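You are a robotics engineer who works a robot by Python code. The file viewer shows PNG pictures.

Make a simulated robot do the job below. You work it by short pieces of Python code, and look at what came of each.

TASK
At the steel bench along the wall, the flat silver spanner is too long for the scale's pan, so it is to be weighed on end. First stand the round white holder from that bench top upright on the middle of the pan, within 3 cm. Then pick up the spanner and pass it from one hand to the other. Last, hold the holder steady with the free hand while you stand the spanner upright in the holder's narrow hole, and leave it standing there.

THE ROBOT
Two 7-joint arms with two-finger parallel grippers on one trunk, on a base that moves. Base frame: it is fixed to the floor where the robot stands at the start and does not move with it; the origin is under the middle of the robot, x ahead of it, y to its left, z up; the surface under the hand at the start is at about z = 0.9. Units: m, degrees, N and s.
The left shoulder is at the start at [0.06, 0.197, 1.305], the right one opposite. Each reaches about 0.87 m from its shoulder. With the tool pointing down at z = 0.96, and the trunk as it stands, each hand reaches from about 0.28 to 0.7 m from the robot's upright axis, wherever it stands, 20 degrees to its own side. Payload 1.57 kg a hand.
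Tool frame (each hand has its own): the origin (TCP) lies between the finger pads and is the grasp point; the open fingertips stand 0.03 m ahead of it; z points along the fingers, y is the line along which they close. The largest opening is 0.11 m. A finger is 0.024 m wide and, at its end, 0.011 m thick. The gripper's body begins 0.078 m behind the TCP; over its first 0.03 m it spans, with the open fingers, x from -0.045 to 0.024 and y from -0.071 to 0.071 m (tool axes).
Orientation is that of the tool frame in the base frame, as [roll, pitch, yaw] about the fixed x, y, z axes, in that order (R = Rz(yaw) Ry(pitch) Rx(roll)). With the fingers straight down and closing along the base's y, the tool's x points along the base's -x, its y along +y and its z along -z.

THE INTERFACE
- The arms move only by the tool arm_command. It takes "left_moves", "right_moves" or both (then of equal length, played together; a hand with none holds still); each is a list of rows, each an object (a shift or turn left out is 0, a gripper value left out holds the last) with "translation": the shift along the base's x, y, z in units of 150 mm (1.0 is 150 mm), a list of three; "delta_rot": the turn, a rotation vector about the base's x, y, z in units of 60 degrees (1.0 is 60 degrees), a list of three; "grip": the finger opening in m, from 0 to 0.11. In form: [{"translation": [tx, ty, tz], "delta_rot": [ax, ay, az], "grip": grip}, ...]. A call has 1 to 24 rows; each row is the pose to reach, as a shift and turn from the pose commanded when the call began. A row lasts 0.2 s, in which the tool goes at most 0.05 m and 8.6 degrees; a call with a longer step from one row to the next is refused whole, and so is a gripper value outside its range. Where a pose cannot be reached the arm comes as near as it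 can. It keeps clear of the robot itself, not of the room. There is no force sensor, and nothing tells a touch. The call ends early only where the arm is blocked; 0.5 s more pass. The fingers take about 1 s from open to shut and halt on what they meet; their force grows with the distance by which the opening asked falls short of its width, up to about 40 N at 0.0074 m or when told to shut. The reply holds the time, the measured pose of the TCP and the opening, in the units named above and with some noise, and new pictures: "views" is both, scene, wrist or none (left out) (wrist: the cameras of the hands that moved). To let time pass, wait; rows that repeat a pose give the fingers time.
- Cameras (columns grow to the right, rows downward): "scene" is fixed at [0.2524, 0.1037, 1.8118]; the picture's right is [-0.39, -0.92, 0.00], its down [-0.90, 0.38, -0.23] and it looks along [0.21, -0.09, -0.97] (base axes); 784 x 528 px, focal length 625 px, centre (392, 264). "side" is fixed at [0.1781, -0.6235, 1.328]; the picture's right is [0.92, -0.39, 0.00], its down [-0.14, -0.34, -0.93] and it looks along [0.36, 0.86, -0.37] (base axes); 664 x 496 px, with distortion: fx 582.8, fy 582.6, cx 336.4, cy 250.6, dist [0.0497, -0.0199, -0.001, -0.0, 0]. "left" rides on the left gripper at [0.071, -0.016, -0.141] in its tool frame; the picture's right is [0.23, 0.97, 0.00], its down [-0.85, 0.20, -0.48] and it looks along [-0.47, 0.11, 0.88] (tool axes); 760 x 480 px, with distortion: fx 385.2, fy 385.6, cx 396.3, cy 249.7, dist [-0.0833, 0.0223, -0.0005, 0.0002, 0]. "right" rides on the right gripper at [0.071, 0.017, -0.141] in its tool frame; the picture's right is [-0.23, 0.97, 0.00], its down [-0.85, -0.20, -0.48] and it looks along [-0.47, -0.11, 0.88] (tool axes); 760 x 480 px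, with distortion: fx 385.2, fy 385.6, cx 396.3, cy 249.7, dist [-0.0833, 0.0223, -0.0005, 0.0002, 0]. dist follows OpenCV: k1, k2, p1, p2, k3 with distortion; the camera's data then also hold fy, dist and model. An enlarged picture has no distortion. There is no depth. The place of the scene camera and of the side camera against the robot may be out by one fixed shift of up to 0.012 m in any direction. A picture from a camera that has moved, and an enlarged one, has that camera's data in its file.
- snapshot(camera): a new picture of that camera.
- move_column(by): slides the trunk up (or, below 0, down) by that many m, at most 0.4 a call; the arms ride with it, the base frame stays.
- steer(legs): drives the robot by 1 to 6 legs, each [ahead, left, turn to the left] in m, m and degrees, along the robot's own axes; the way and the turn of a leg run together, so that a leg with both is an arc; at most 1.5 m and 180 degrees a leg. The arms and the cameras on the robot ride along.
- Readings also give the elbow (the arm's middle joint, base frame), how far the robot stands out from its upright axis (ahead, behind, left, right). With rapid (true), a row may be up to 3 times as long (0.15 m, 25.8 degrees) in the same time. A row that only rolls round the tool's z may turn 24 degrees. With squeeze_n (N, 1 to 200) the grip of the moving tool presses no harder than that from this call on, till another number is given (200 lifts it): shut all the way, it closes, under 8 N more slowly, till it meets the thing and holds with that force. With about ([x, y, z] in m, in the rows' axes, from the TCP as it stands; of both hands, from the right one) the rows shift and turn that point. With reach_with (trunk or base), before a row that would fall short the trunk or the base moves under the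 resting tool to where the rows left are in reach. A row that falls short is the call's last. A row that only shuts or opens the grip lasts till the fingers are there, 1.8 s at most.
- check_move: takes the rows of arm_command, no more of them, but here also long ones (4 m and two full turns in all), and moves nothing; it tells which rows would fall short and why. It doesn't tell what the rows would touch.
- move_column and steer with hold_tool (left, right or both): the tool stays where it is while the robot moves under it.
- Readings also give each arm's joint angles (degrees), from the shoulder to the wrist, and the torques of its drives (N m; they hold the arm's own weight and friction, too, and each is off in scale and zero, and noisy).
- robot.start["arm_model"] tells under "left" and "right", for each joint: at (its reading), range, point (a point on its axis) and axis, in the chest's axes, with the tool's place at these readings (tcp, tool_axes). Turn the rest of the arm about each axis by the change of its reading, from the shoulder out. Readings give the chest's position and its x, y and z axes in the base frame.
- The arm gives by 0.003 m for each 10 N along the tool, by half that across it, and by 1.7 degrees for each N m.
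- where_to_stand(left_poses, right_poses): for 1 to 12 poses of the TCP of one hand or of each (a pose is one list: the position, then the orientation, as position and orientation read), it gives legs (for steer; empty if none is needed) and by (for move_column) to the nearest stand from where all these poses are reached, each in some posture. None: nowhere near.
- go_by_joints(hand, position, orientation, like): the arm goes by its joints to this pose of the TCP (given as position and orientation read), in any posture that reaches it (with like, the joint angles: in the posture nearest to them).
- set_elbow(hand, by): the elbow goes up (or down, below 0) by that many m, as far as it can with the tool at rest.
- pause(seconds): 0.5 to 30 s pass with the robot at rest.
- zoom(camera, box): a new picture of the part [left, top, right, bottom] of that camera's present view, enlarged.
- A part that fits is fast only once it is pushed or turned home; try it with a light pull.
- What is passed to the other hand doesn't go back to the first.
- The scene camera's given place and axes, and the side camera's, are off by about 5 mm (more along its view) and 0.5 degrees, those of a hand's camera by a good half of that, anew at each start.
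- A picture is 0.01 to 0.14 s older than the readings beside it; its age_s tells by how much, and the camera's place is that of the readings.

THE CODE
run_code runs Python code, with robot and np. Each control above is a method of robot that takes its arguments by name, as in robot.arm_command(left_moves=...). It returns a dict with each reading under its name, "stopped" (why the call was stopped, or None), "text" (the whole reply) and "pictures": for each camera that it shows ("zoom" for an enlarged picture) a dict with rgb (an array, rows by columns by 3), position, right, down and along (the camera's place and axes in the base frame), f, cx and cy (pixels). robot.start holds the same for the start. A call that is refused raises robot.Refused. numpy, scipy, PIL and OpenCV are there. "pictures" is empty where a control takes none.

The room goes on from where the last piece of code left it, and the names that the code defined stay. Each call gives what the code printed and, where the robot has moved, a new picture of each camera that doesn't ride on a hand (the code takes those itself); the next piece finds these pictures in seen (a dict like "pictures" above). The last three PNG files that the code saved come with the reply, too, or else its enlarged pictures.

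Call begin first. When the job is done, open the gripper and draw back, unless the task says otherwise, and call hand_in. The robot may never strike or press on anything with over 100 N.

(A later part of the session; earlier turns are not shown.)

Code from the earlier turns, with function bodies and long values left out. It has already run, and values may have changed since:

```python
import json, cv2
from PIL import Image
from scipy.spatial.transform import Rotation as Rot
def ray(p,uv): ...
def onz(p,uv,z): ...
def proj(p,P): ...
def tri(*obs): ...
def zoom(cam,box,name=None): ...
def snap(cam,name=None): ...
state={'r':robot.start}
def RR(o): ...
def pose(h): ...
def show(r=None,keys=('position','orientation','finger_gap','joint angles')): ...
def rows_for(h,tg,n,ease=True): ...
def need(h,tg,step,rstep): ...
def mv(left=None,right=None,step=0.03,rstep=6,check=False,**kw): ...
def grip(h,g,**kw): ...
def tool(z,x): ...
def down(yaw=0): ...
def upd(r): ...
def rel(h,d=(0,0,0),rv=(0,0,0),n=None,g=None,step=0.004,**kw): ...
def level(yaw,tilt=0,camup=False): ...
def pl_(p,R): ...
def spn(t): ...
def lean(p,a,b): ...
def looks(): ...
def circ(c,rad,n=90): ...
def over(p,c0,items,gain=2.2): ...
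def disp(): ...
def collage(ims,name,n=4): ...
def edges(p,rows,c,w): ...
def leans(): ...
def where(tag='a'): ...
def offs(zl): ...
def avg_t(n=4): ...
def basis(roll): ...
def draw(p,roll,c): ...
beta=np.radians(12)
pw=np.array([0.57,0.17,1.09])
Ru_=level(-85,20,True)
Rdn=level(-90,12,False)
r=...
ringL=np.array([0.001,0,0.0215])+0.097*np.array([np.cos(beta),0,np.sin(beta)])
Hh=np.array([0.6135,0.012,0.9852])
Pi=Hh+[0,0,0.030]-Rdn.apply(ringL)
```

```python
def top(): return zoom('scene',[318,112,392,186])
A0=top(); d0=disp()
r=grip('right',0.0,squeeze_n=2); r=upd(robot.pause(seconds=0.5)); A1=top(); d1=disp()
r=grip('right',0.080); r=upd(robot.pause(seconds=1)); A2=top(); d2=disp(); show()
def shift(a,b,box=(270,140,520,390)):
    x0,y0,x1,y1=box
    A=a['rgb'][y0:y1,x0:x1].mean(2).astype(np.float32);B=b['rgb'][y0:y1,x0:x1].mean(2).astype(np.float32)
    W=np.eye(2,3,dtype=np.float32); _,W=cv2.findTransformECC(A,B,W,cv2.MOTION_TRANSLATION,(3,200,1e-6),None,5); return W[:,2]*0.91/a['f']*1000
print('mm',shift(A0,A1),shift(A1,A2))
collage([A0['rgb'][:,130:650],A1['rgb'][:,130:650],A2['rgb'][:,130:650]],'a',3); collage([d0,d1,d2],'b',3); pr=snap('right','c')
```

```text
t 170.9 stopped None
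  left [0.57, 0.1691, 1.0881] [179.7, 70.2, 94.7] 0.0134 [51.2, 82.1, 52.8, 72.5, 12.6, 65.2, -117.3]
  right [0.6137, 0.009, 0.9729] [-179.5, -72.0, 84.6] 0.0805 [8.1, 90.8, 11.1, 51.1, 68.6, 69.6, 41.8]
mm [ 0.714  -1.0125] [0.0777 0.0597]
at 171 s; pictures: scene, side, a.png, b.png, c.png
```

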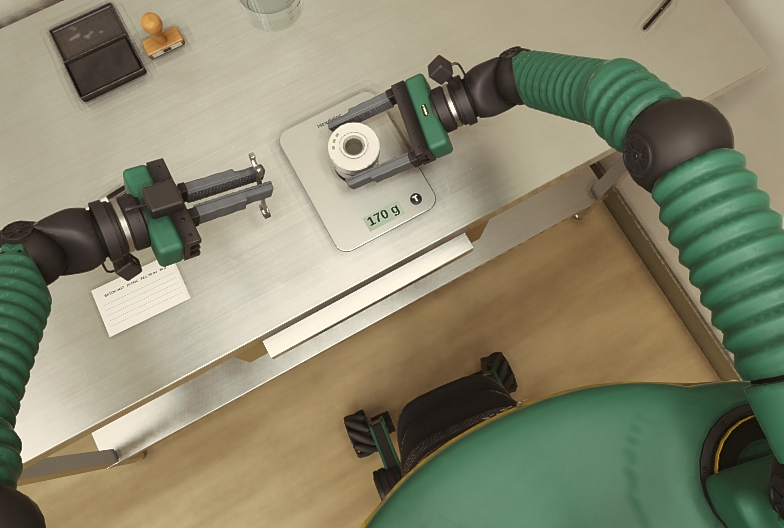

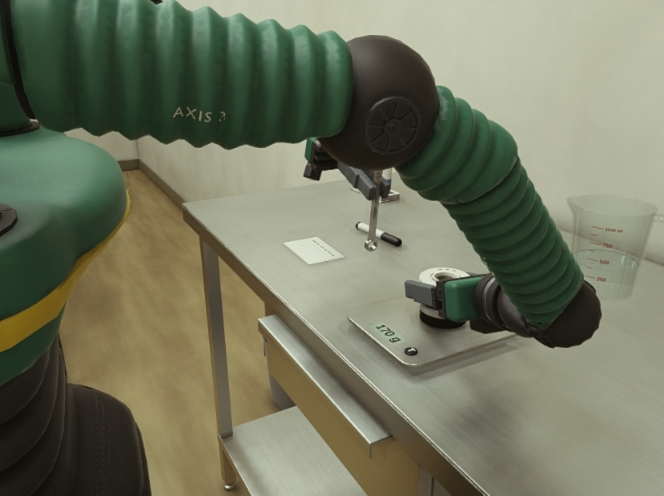

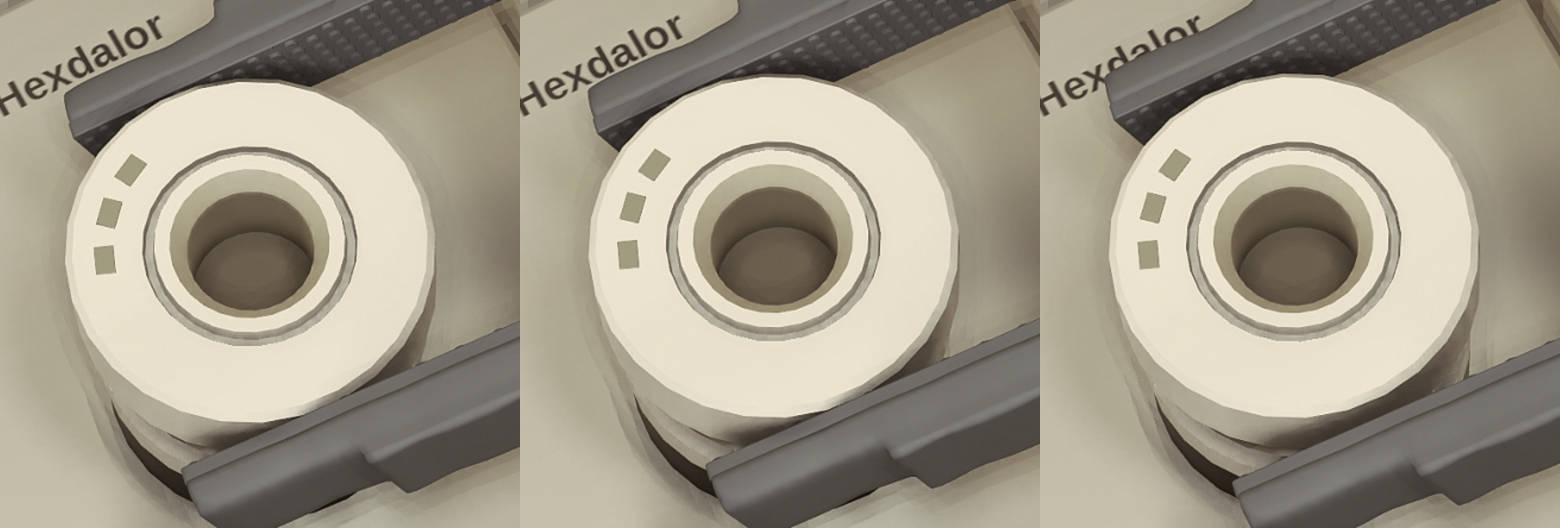

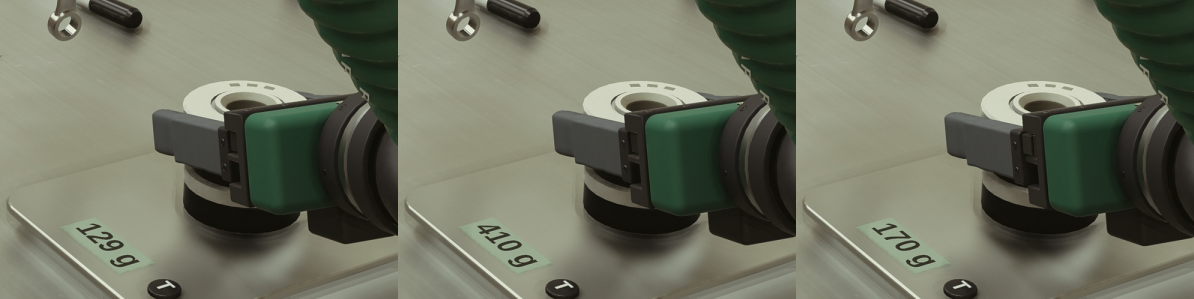

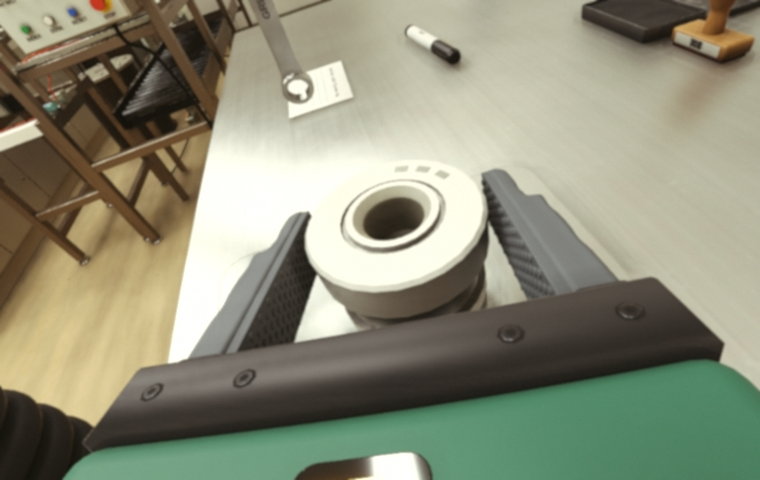

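```python
r=grip('right',0.0,squeeze_n=8); r=upd(robot.pause(seconds=0.5)); A3=top(); print('mm',shift(A2,A3),r['right_finger_gap']); d0=disp()
r=mv(left=([0.59,0.13,Pi[2]+0.005],Rdn,None),step=0.01,rstep=3,squeeze_n=200); print(r['left_finger_gap'])
r=mv(left=(Pi,Rdn,None),step=0.008); show(); print(r['left_elbow'])
zr=zoom('right',[230,0,500,270],'a'); zsc=zoom('scene',[310,60,420,180],'b'); zs=zoom('side',[380,195,500,345],'c')
```

```text
mm [-0.3532 -0.1012] 0.0733
0.0134
t 177.5 stopped None
  left [0.6123, 0.0316, 1.1179] [179.5, 77.7, 89.5] 0.0134 [34.0, 87.9, 58.5, 61.4, 16.6, 64.6, -113.6]
  right [0.614, 0.0087, 0.973] [-179.3, -72.2, 84.5] 0.0733 [8.1, 90.9, 11.1, 50.9, 68.6, 69.8, 41.9]
[0.3347, 0.3454, 1.3003]
at 178 s; pictures: scene, side, a.png, b.png, c.png
```

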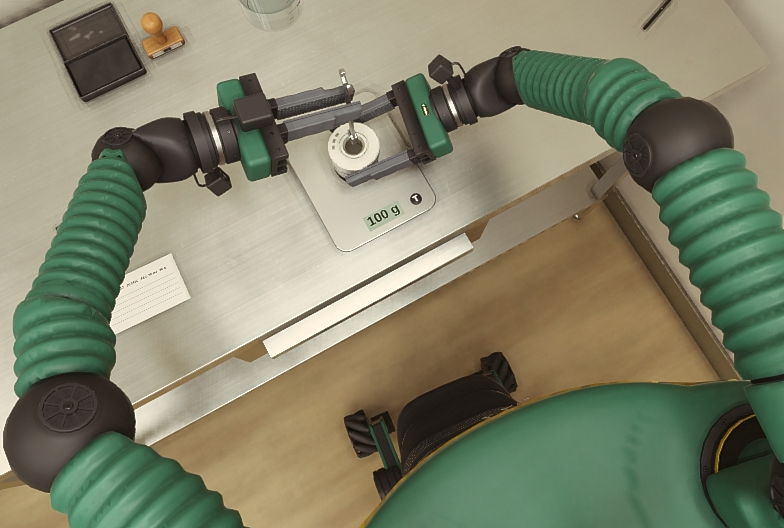

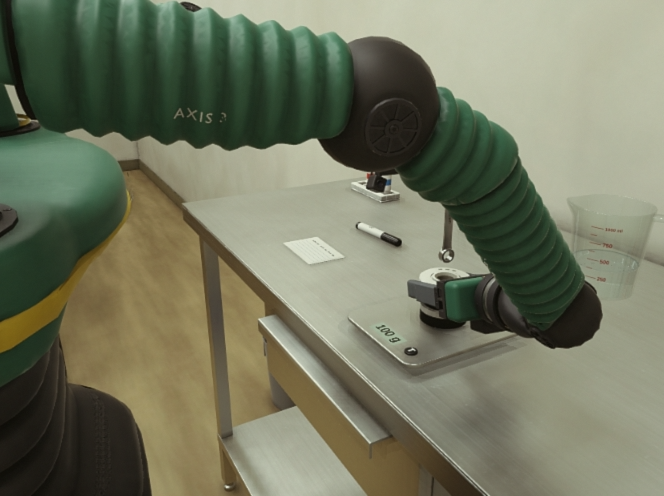

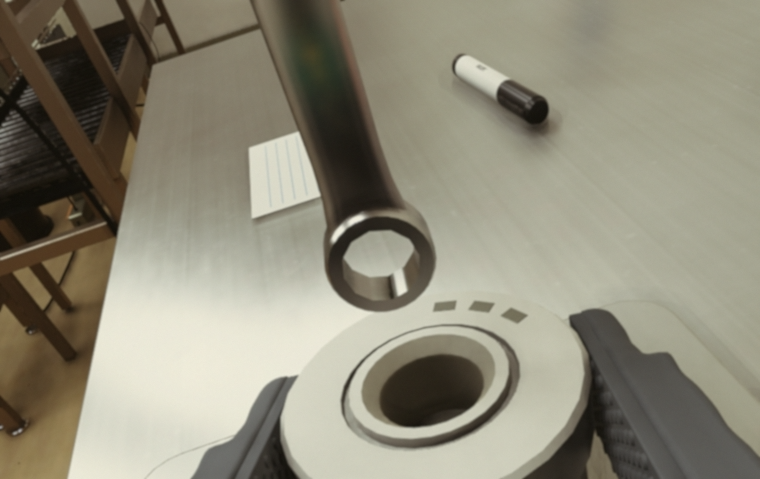

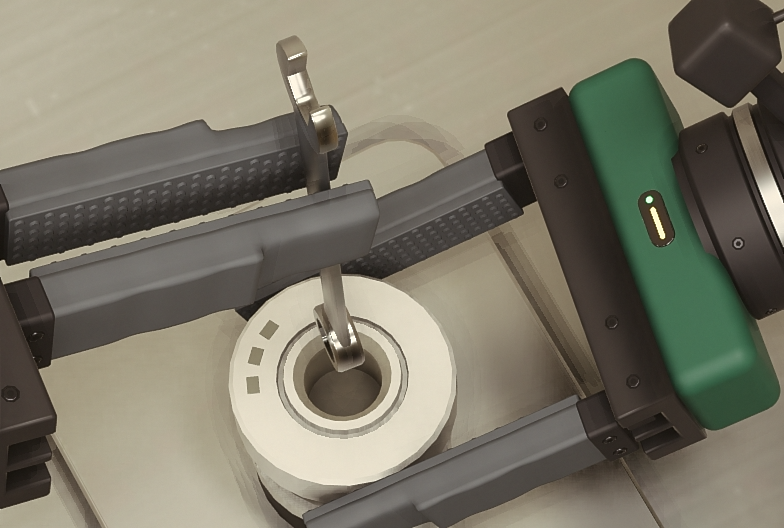

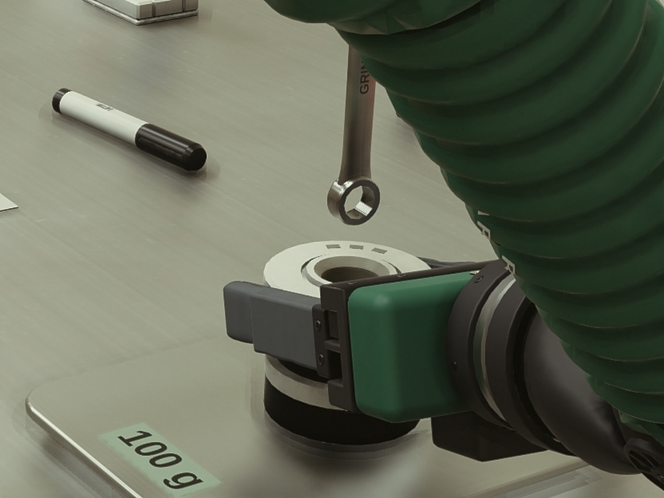

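```python
Xr,e1=tri((zr,(379,255)),(zsc,(339,337))); Xh,e2=tri((zr,(428,380)),(zsc,(342,378))); print(Xr,e1,Xh,e2,Xr-Xh)
Xr2,e1=tri((zs,(353,201)),(zsc,(339,337))); Xh2,e2=tri((zs,(349,267)),(zsc,(342,378))); print(Xr2-Xh2,e1,e2)
def track(p,v0,v1,c0,c1,hw0,hw1,stepv=8,win=9):
    g=cv2.GaussianBlur(p['rgb'].astype(float).mean(2),(0,0),1.0); out=[]
    for v in range(v0,v1,stepv):
        f=(v-v0)/(v1-v0); cu=c0+(c1-c0)*f; hw=hw0+(hw1-hw0)*f; d=np.gradient(g[v])
        def pk(u0,sgn):
            lo=int(u0-win); s=sgn*d[lo:lo+2*win+1]; k=int(np.argmax(s)); k=min(max(k,1),2*win-1)
            return lo+k+0.5*(s[k-1]-s[k+1])/(s[k-1]-2*s[k]+s[k+1]-1e-9)
        out.append((v,pk(cu-hw,-1),pk(cu+hw,1)))
    E=np.array(out); k=np.polyfit(E[:,0],E[:,1:].mean(1),1); sd=np.std(E[:,1:].mean(1)-np.polyval(k,E[:,0]))
    return lean(p,(np.polyval(k,v1),v1),(np.polyval(k,v0),v0)),sd,E
n2,sd,E=track(zr,40,190,310,358,45,36); print(n2,sd,E[[0,-1]])
n3=lean(zsc,(339,337),(307,95)); n1=lean(zs,(353,201),(362,85)); print(n3,n1)
for a in (np.cross(n2,n3),np.cross(n2,n1),np.cross(n1,n3)): print('lean deg',np.degrees(a[:2]/a[2]))
```

```text
[0.6132 0.0097 1.0186] [0.0003, 0.0003] [0.615  0.0101 0.9845] [0.0003, 0.0003] [-0.0018 -0.0004  0.0341]
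[-0.0007 -0.0007  0.0309] [0.001, 0.001] [0.0007, 0.0007]
[0.9973 0.0725 0.0083] 0.2556233088404884 [[ 40.     263.9629 350.3694]
 [184.     316.8792 394.9535]]
[-0.2596 -0.9657 -0.0038] [ 0.8252 -0.5648 -0.0016]
lean deg [-0.4718 -0.099 ]
lean deg [-0.4224 -0.7794]
lean deg [-0.0367 -0.216 ]
at 178 s; pictures: none, as the robot has not moved
```

```python
r=rel('left',(0.0012,0.0005,-0.021),step=0.004); show()
zr=zoom('right',[290,90,480,270],'a'); zsc=zoom('scene',[318,112,392,186],'b')
```

```text
t 179.0 stopped None
  left [0.6151, 0.0356, 1.0985] [179.5, 77.7, 89.5] 0.0134 [32.8, 90.7, 57.9, 57.8, 16.1, 66.0, -114.8]
  right [0.614, 0.0086, 0.973] [-179.3, -72.2, 84.4] 0.0733 [8.1, 90.9, 11.1, 50.9, 68.6, 69.8, 41.9]
at 179 s; pictures: scene, side, a.png, b.png
```

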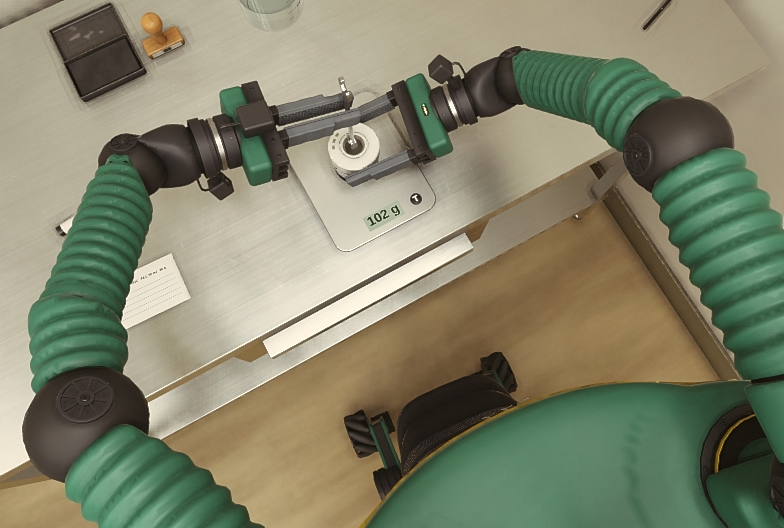

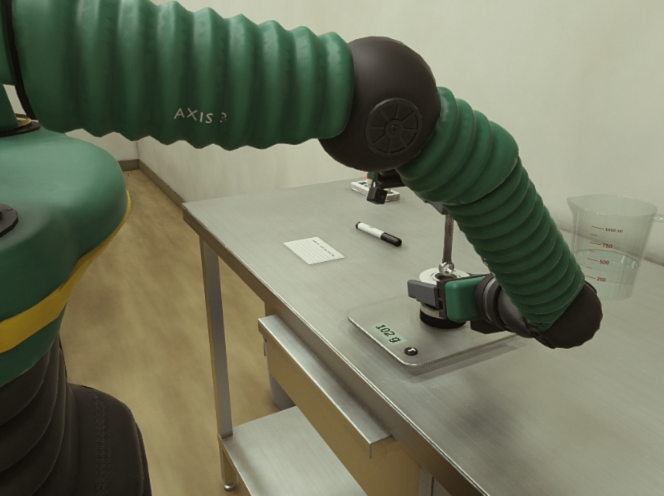

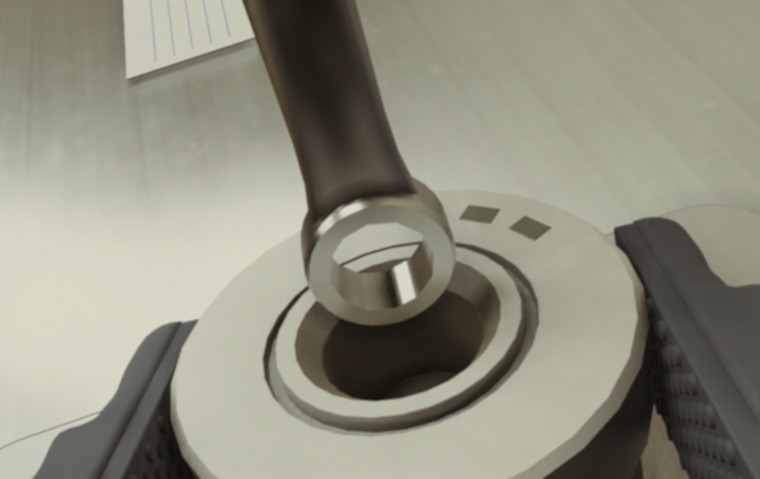

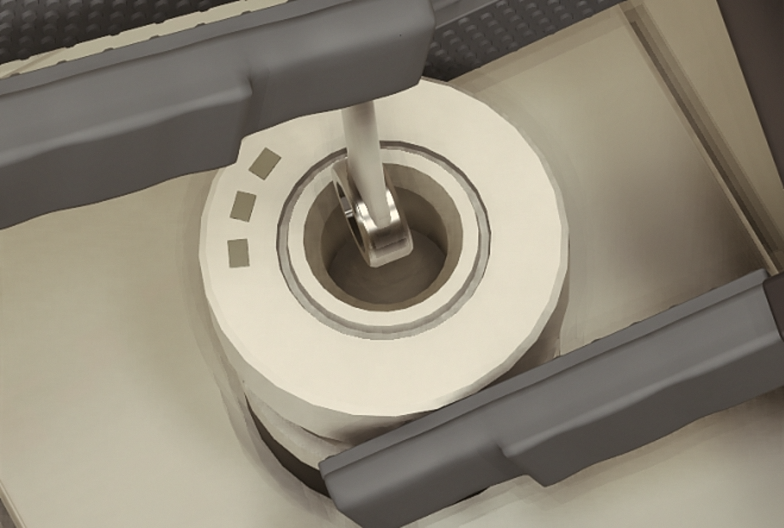

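```python
Xr,e1=tri((zr,(378,251)),(zsc,(372,212))); Xh,e2=tri((zr,(397,327)),(zsc,(383,237))); d=Xr-Xh; print(d,e1,e2)
r=rel('left',(-d[0],-d[1],-0.008),step=0.002); print(r['left_position'],r['left_joint torques'])
r=rel('left',(0,0,-0.008),step=0.002); print(r['left_position'],r['left_joint torques'])
r=rel('left',(0,0,-0.005),step=0.002); print(r['left_position'],r['left_joint torques'],r['left_finger_gap'])
zr=zoom('right',[230,0,500,270],'a'); zsc=zoom('scene',[310,70,410,180],'b'); collage([disp()],'c',1)
```

```text
[0.0003 0.0016 0.0129] [0.0004, 0.0004] [0.0006, 0.0006]
[0.6169, 0.0325, 1.0891] [-0.08, -16.95, 7.48, -2.69, 1.25, 0.7, -0.04]
[0.6162, 0.0321, 1.0798] [0.26, -17.42, 5.92, -2.45, 1.31, 0.67, -0.07]
[0.6151, 0.0323, 1.0771] [0.03, -16.45, 6.5, -3.11, 1.21, 0.78, -0.02] 0.0134
at 182 s; pictures: scene, side, a.png, b.png, c.png
```

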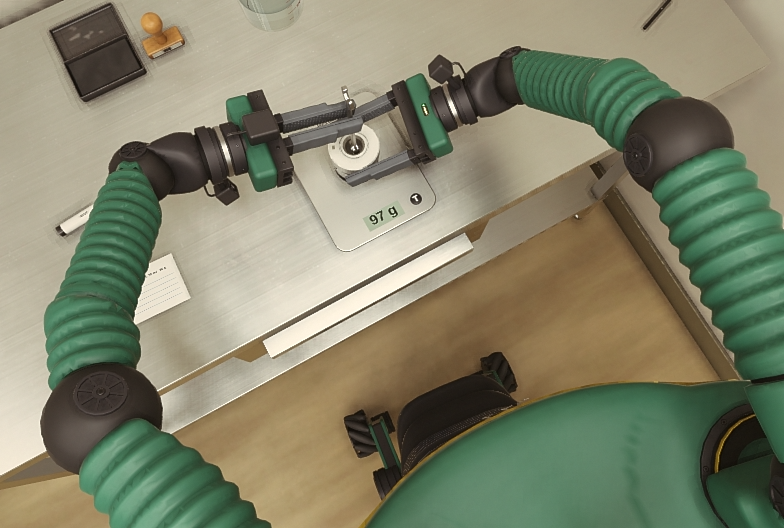

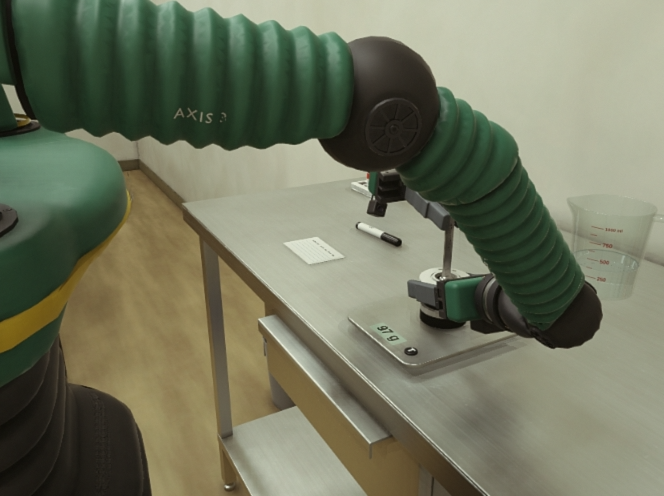

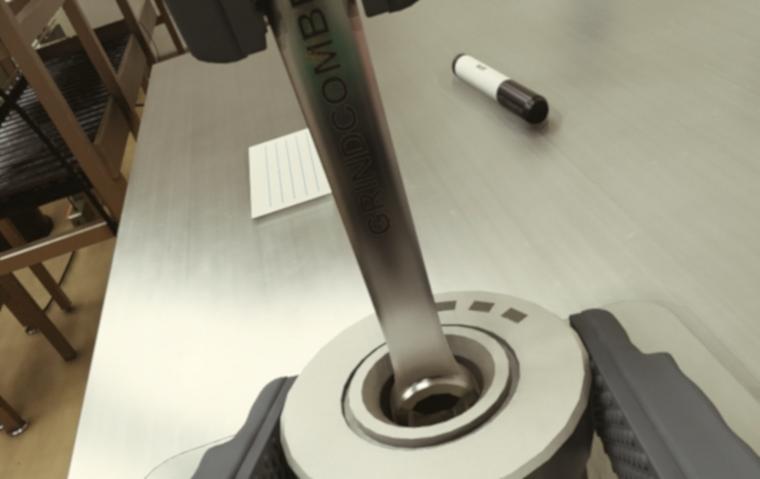

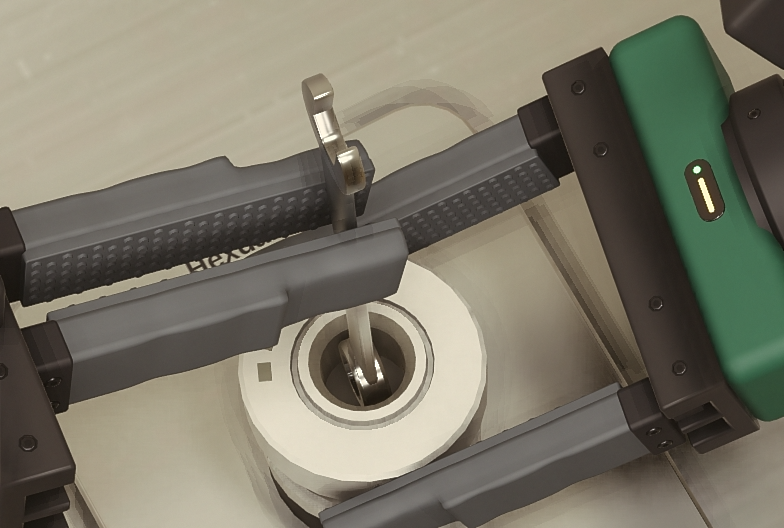

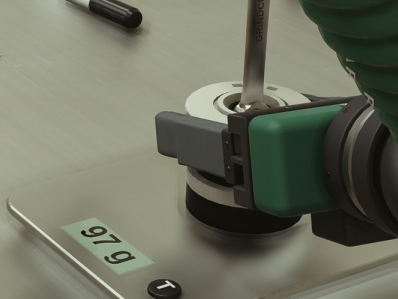

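```python
def meas(save=True,c0=338,c1=399):
    zr=zoom('right',[230,0,500,270]); 
    # coarse centre from the dark shank, then fine edges
    best=None
    for a in range(-24,25,6):
        for b in (-6,0,6):
            n,sd,E=track(zr,150,290,355+a,399+b+a//3,39,30,stepv=6,win=7)
            w=E[:,2]-E[:,1]; sc=sd+np.std(w-np.polyval(np.polyfit(E[:,0],w,1),E[:,0]))
            if best is None or sc<best[0]: best=(sc,n,E)
    sc,n,E=best
    zsc=zoom('scene',[322,78,386,166]); zh=zoom('scene',[338,132,370,162])
    lx=-np.degrees(n[2]/n[0]); print('lean_x(right cam) %.2f  fit %.2f'%(lx,sc),'gap',state['r']['left_finger_gap'],'pos',state['r']['left_position'],'tq',state['r']['left_joint torques'])
    if save:
        Image.fromarray(np.hstack([np.pad(zr['rgb'][:,150:620],((0,49),(0,0),(0,0))),zsc['rgb'][:,200:590],np.clip(zh['rgb'][:,110:680]*1.3,0,255).astype(np.uint8)])).save('a.png')
    return dict(lx=lx,zr=zr,zsc=zsc,zh=zh,n=n)
m0=meas(); import shutil; shutil.copy('a.png','b.png')
r=rel('left',(0,-0.0035,-0.002),n=4); m1=meas()
```

```text
lean_x(right cam) 0.01  fit 0.18 gap 0.0134 pos [0.6151, 0.0323, 1.0771] tq [0.03, -16.45, 6.5, -3.11, 1.21, 0.78, -0.02]
lean_x(right cam) 0.00  fit 0.18 gap 0.0134 pos [0.6137, 0.0284, 1.0745] tq [-0.17, -16.94, 6.74, -2.8, 1.3, 0.76, -0.16]
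at 184 s; pictures: scene, side, b.png, a.png
```

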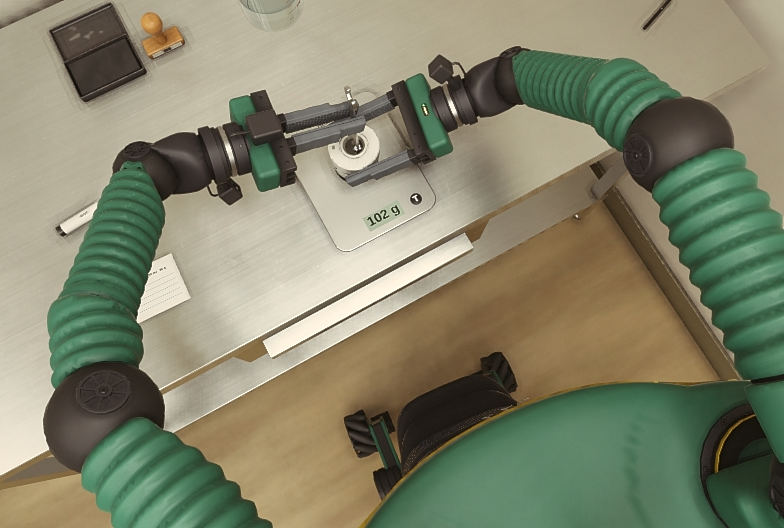

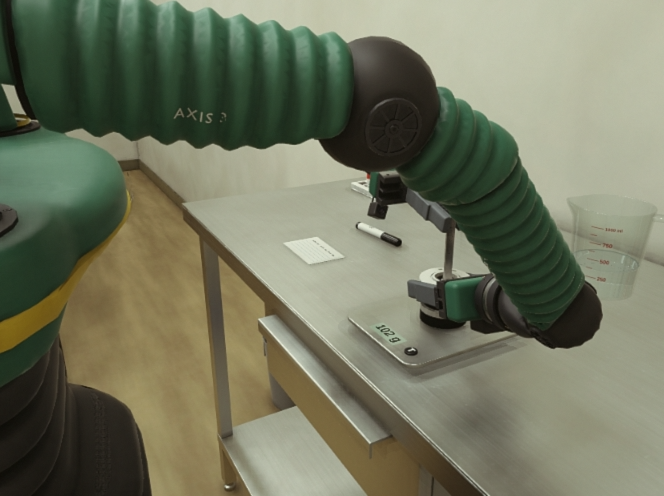

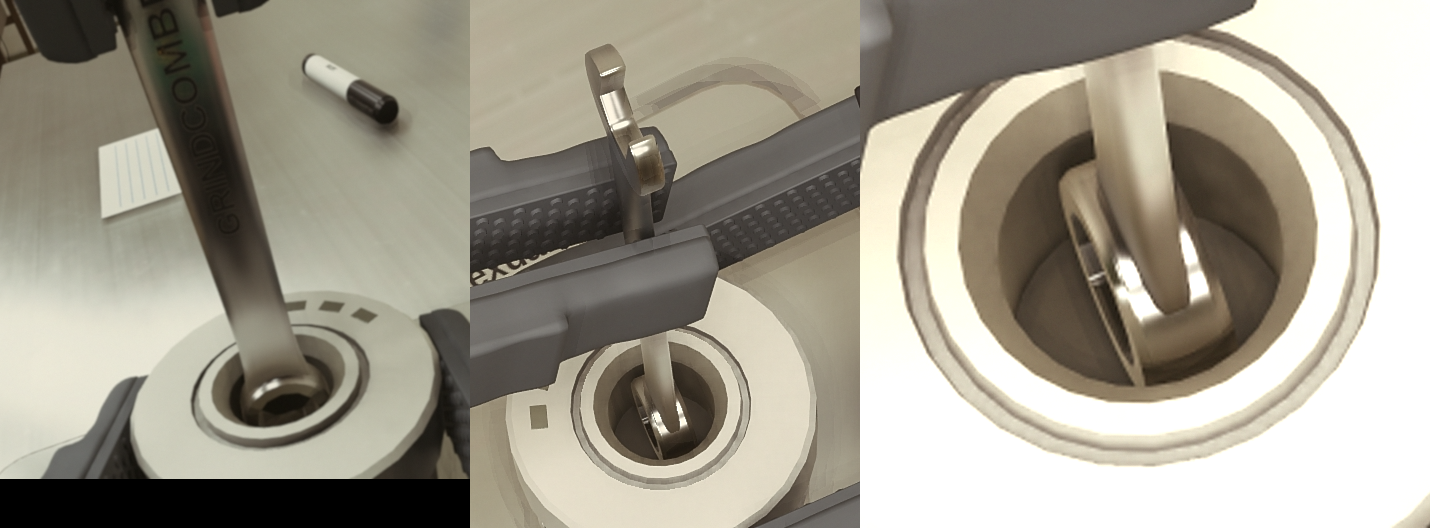

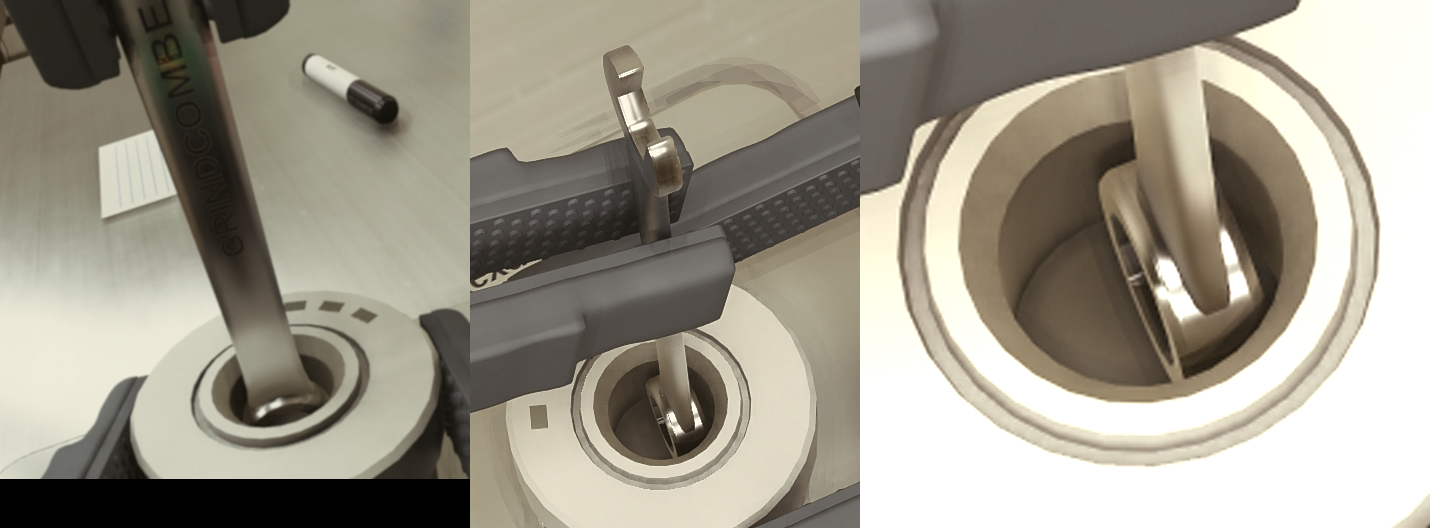

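```python
def tm(a,b,box):
    x0,y0,x1,y1=box; T=a['rgb'][y0:y1,x0:x1].mean(2).astype(np.float32); I=b['rgb'].mean(2).astype(np.float32)
    R=cv2.matchTemplate(I,T,cv2.TM_CCOEFF_NORMED); _,mx,_,(x,y)=cv2.minMaxLoc(R)
    def sub(l,c,r_): return 0.5*(l-r_)/(l-2*c+r_)
    try: dx=sub(R[y,x-1],R[y,x],R[y,x+1]); dy=sub(R[y-1,x],R[y,x],R[y+1,x])
    except Exception: dx=dy=0
    return np.array([x+dx-x0,y+dy-y0]),mx
JB=(200+(605-470),45,200+(685-470),195); RB=(110+(1165-860),255,110+(1260-860),340); HB=(110+(900-860),300,110+(1100-860),460)
def rep(m,ref=None):
    ref=ref or m1
    out=[]
    for key,box,z in (('zsc',JB,1.125),('zh',RB,0.978),('zh',HB,0.985)):
        s,q=tm(ref[key],m[key],box); c=np.array([(box[0]+box[2])/2,(box[1]+box[3])/2])
        out.append((np.round(1000*(onz(m[key],c+s,z)-onz(ref[key],c,z))[:2],2),round(float(q),2)))
    print('  jaw',out[0],'ring',out[1],'holder',out[2]); return out
rep(m0)
r=rel('left',(0,-0.0012,0),n=2); m2=meas(); rep(m2)
```

```text
jaw (array([1.64, 3.21]), 0.98) ring (array([1.41, 3.29]), 0.97) holder (array([-0.01,  0.02]), 1.0)
lean_x(right cam) 0.03  fit 0.17 gap 0.0134 pos [0.6147, 0.0284, 1.0737] tq [-0.06, -17.64, 6.84, -2.13, 1.48, 0.35, -0.19]
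  jaw (array([ 0.9 , -1.13]), 0.97) ring (array([ 0.42, -0.58]), 0.99) holder (array([ 0.43, -0.49]), 1.0)
at 184 s; pictures: scene, side, a.png
```

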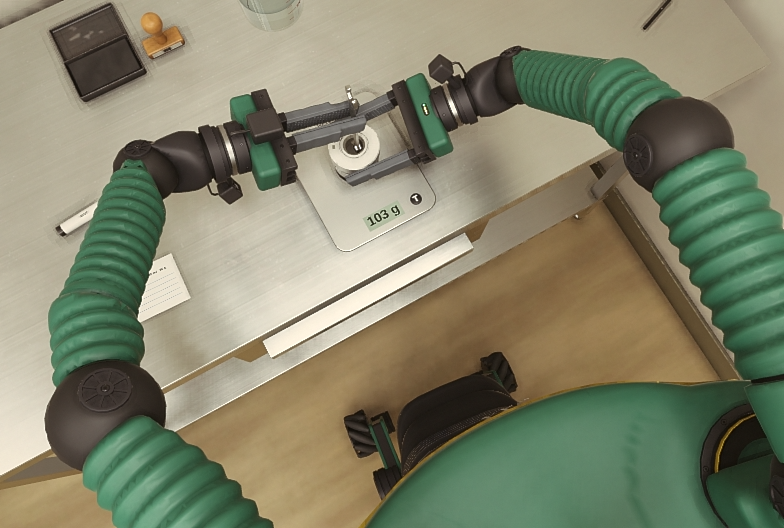

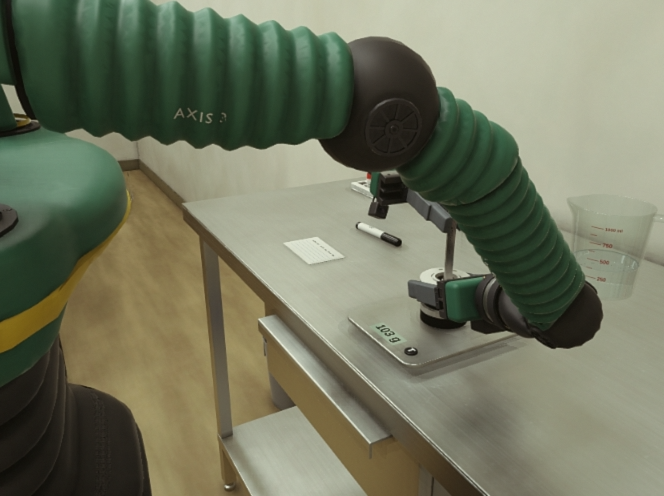

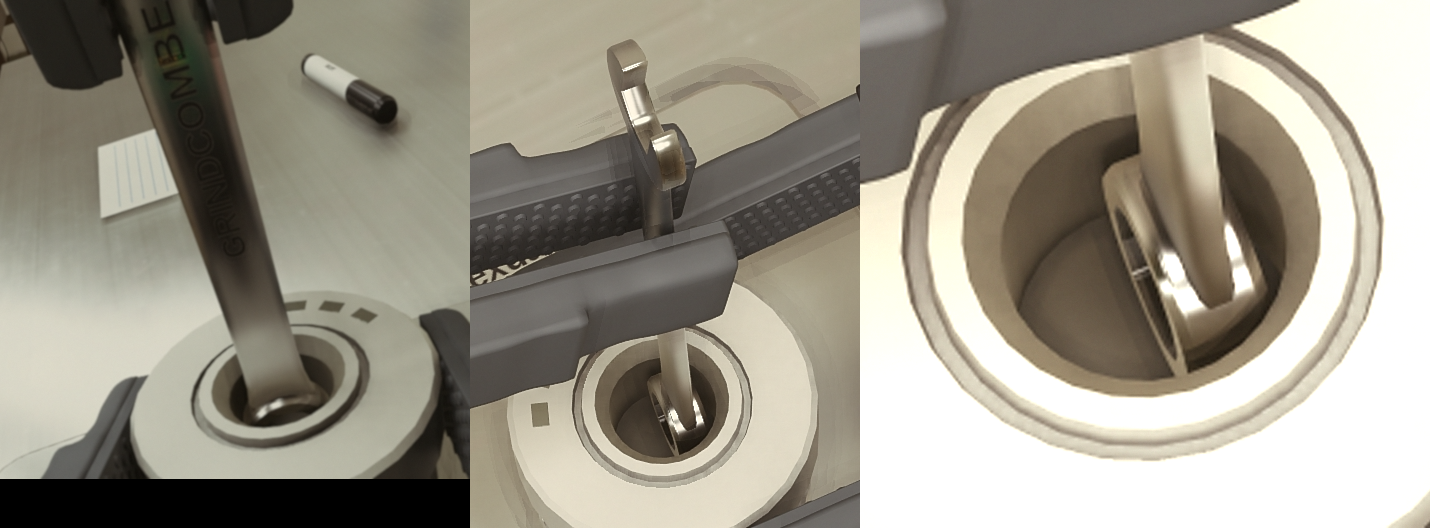

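```python
r=rel('left',(-0.0012,0,0),n=2); m3=meas(); o=rep(m3); print('   rel',o[1][0]-o[2][0]); shutil.copy('a.png','b.png')
```

```text
lean_x(right cam) -0.10  fit 0.19 gap 0.0134 pos [0.6137, 0.0276, 1.0727] tq [-0.77, -16.26, 6.55, -1.86, 1.35, 1.07, 0.13]
  jaw (array([-0.33, -0.65]), 0.98) ring (array([-0.4 , -0.52]), 0.99) holder (array([-0.47, -0.51]), 1.0)
   rel [ 0.07 -0.01]
at 185 s; pictures: scene, side, a.png, b.png
```

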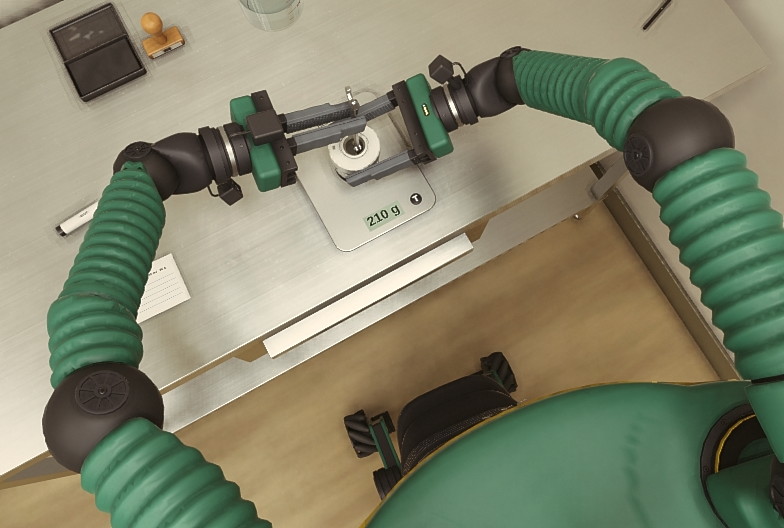

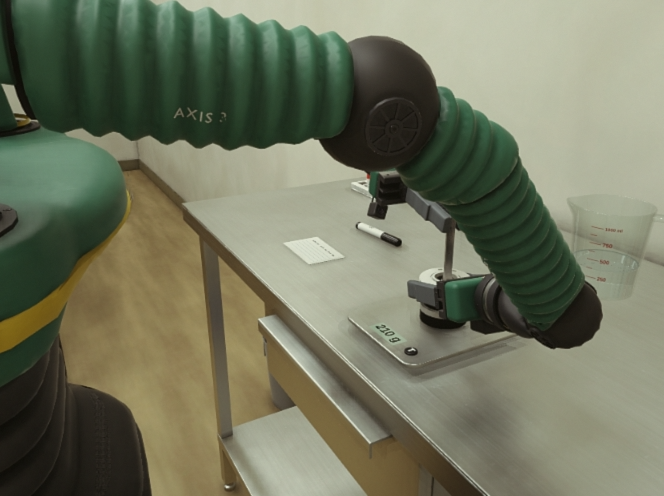

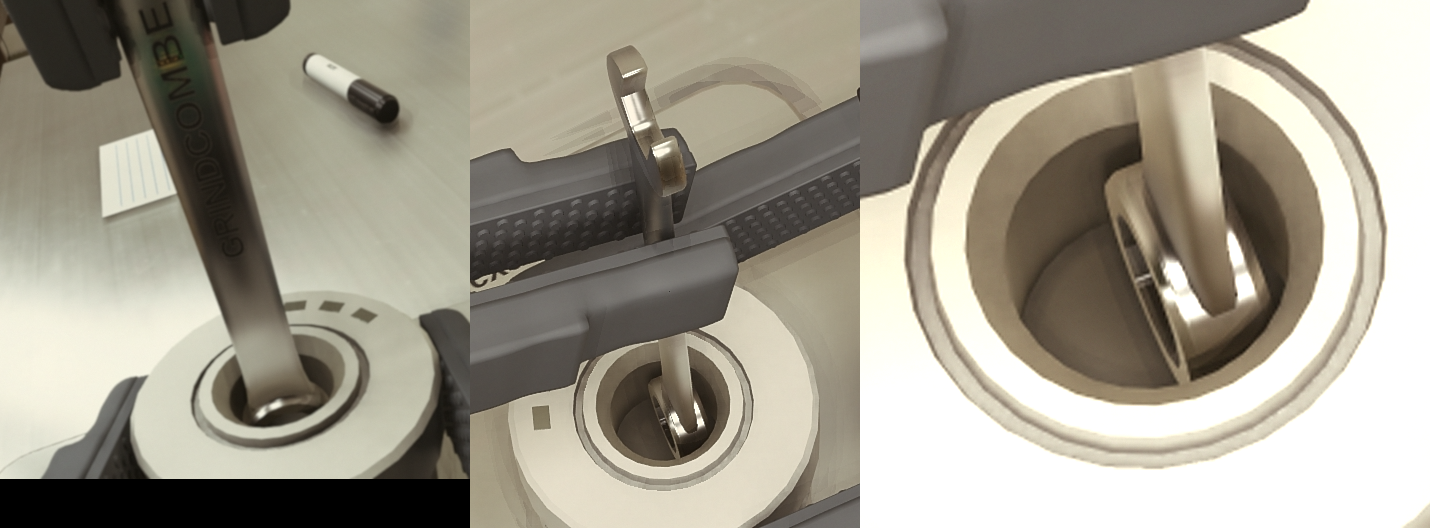

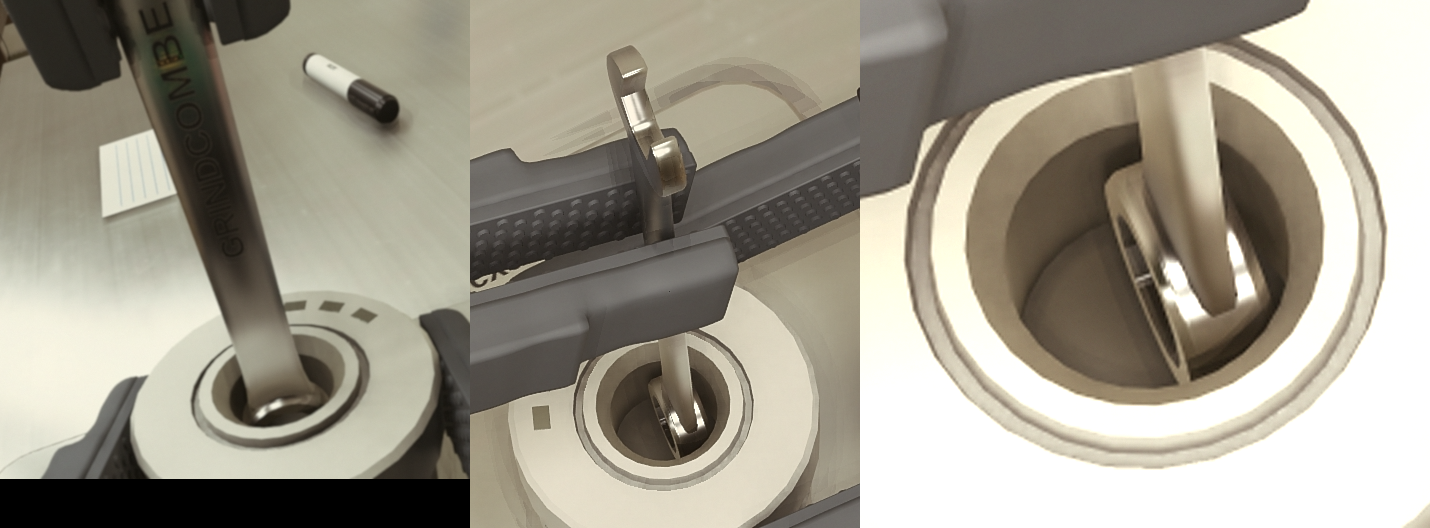

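```python
def sdisp(): return zoom('scene',[355,195,410,237])['rgb'][::3,::3]
r=rel('left',(0.0005,0.0002,-0.0012),n=3); m4=meas(); o=rep(m4); print('   rel',o[1][0]-o[2][0])
```

```text
lean_x(right cam) 0.08  fit 0.17 gap 0.0134 pos [0.6141, 0.0278, 1.0726] tq [-0.38, -16.91, 6.56, -2.3, 1.34, 0.9, 0.13]
  jaw (array([-0.39, -0.13]), 0.98) ring (array([-0.68, -0.41]), 0.99) holder (array([-0.48, -0.52]), 1.0)
   rel [-0.2   0.11]
at 186 s; pictures: scene, side, a.png
```

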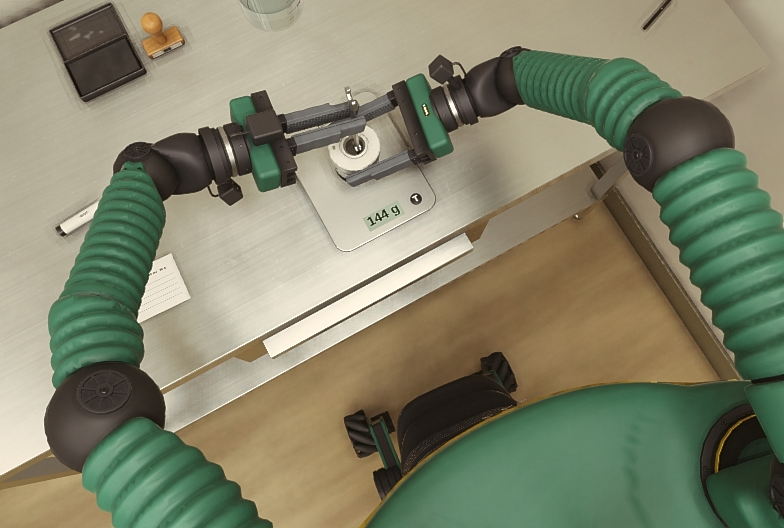

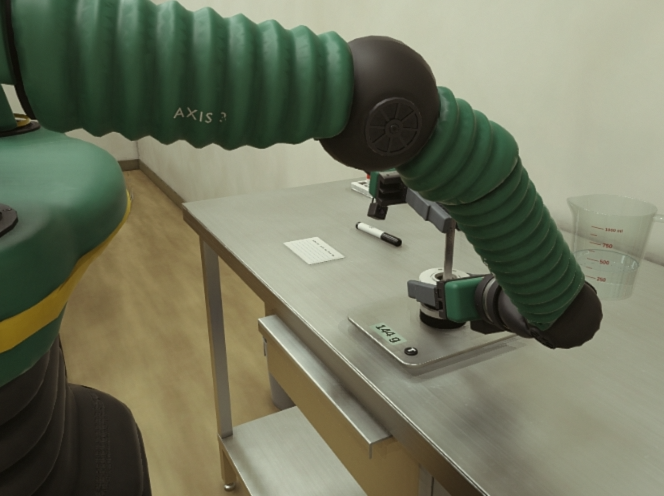

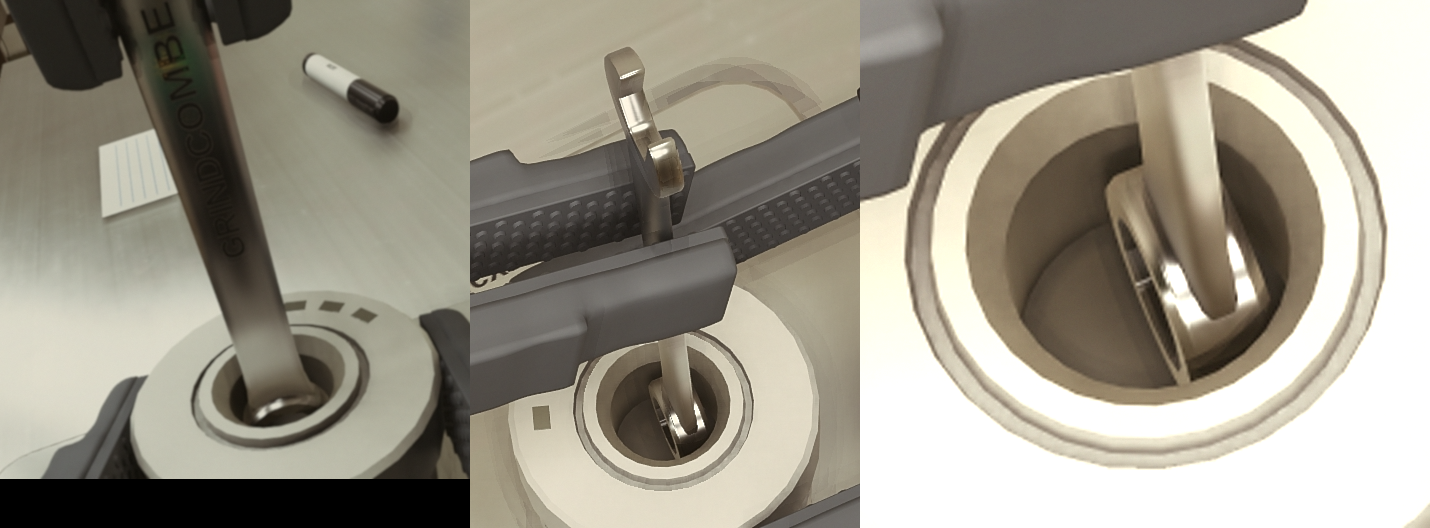

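```python
r=rel('left',(0.0002,0,-0.0012),n=3); m5=meas(); o=rep(m5); print('   rel',o[1][0]-o[2][0])
```

```text
lean_x(right cam) 0.05  fit 0.19 gap 0.0134 pos [0.6136, 0.0276, 1.0718] tq [-0.93, -16.41, 5.58, -2.09, 0.86, 0.63, 0.02]
  jaw (array([-1.05,  0.58]), 0.97) ring (array([-1.26,  0.04]), 0.97) holder (array([-0.38, -0.42]), 1.0)
   rel [-0.88  0.46]
at 187 s; pictures: scene, side, a.png
```

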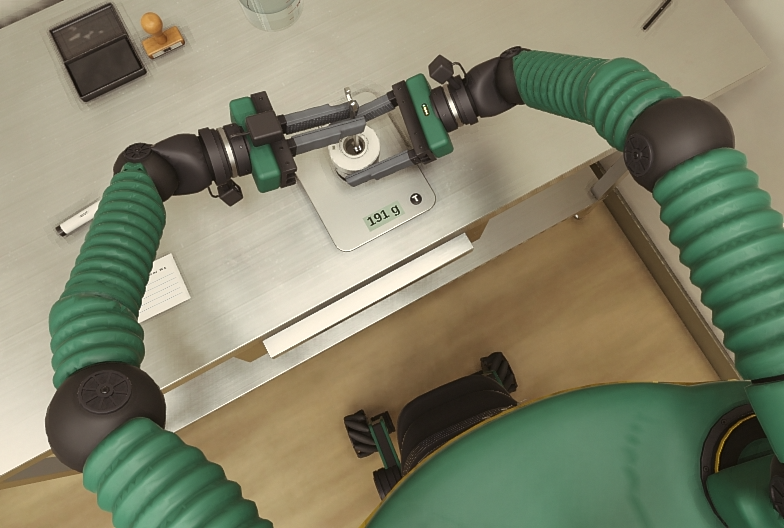

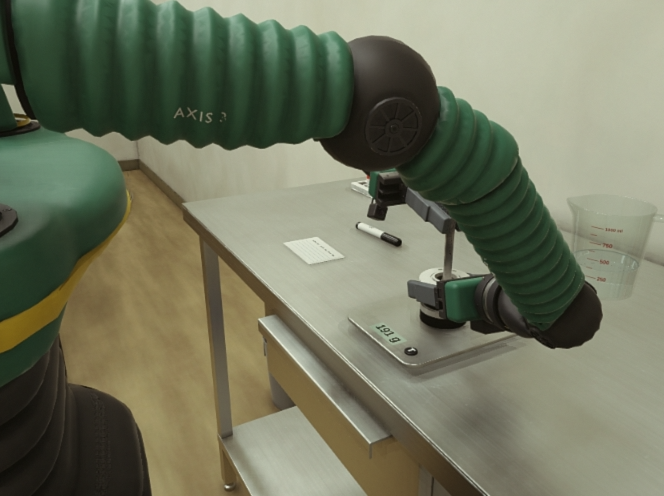

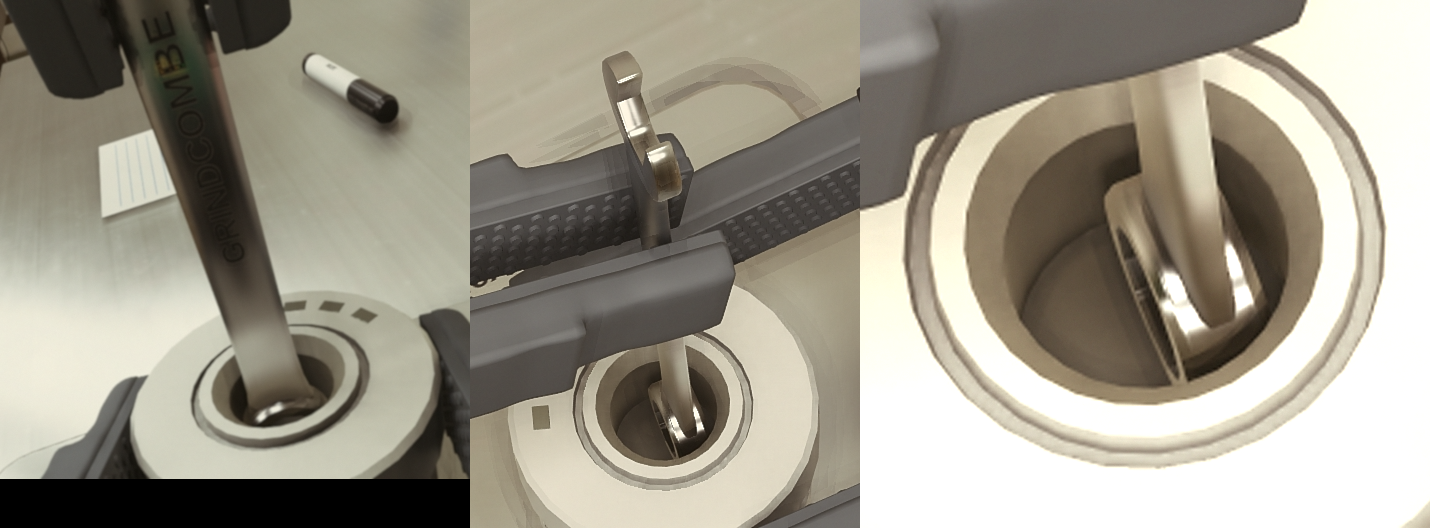

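```python
r=rel('left',(0.0002,-0.0007,-0.0005),n=2); m6=meas(); o=rep(m6); print('   rel',o[1][0]-o[2][0])
```

```text
lean_x(right cam) 0.03  fit 0.19 gap 0.0134 pos [0.6135, 0.0274, 1.0718] tq [-0.71, -15.34, 5.27, -2.36, 0.74, 0.54, 0.05]
  jaw (array([-1.09,  0.25]), 0.99) ring (array([-1.17, -0.1 ]), 0.97) holder (array([-0.37, -0.45]), 1.0)
   rel [-0.8   0.35]
at 187 s; pictures: scene, side, a.png
```

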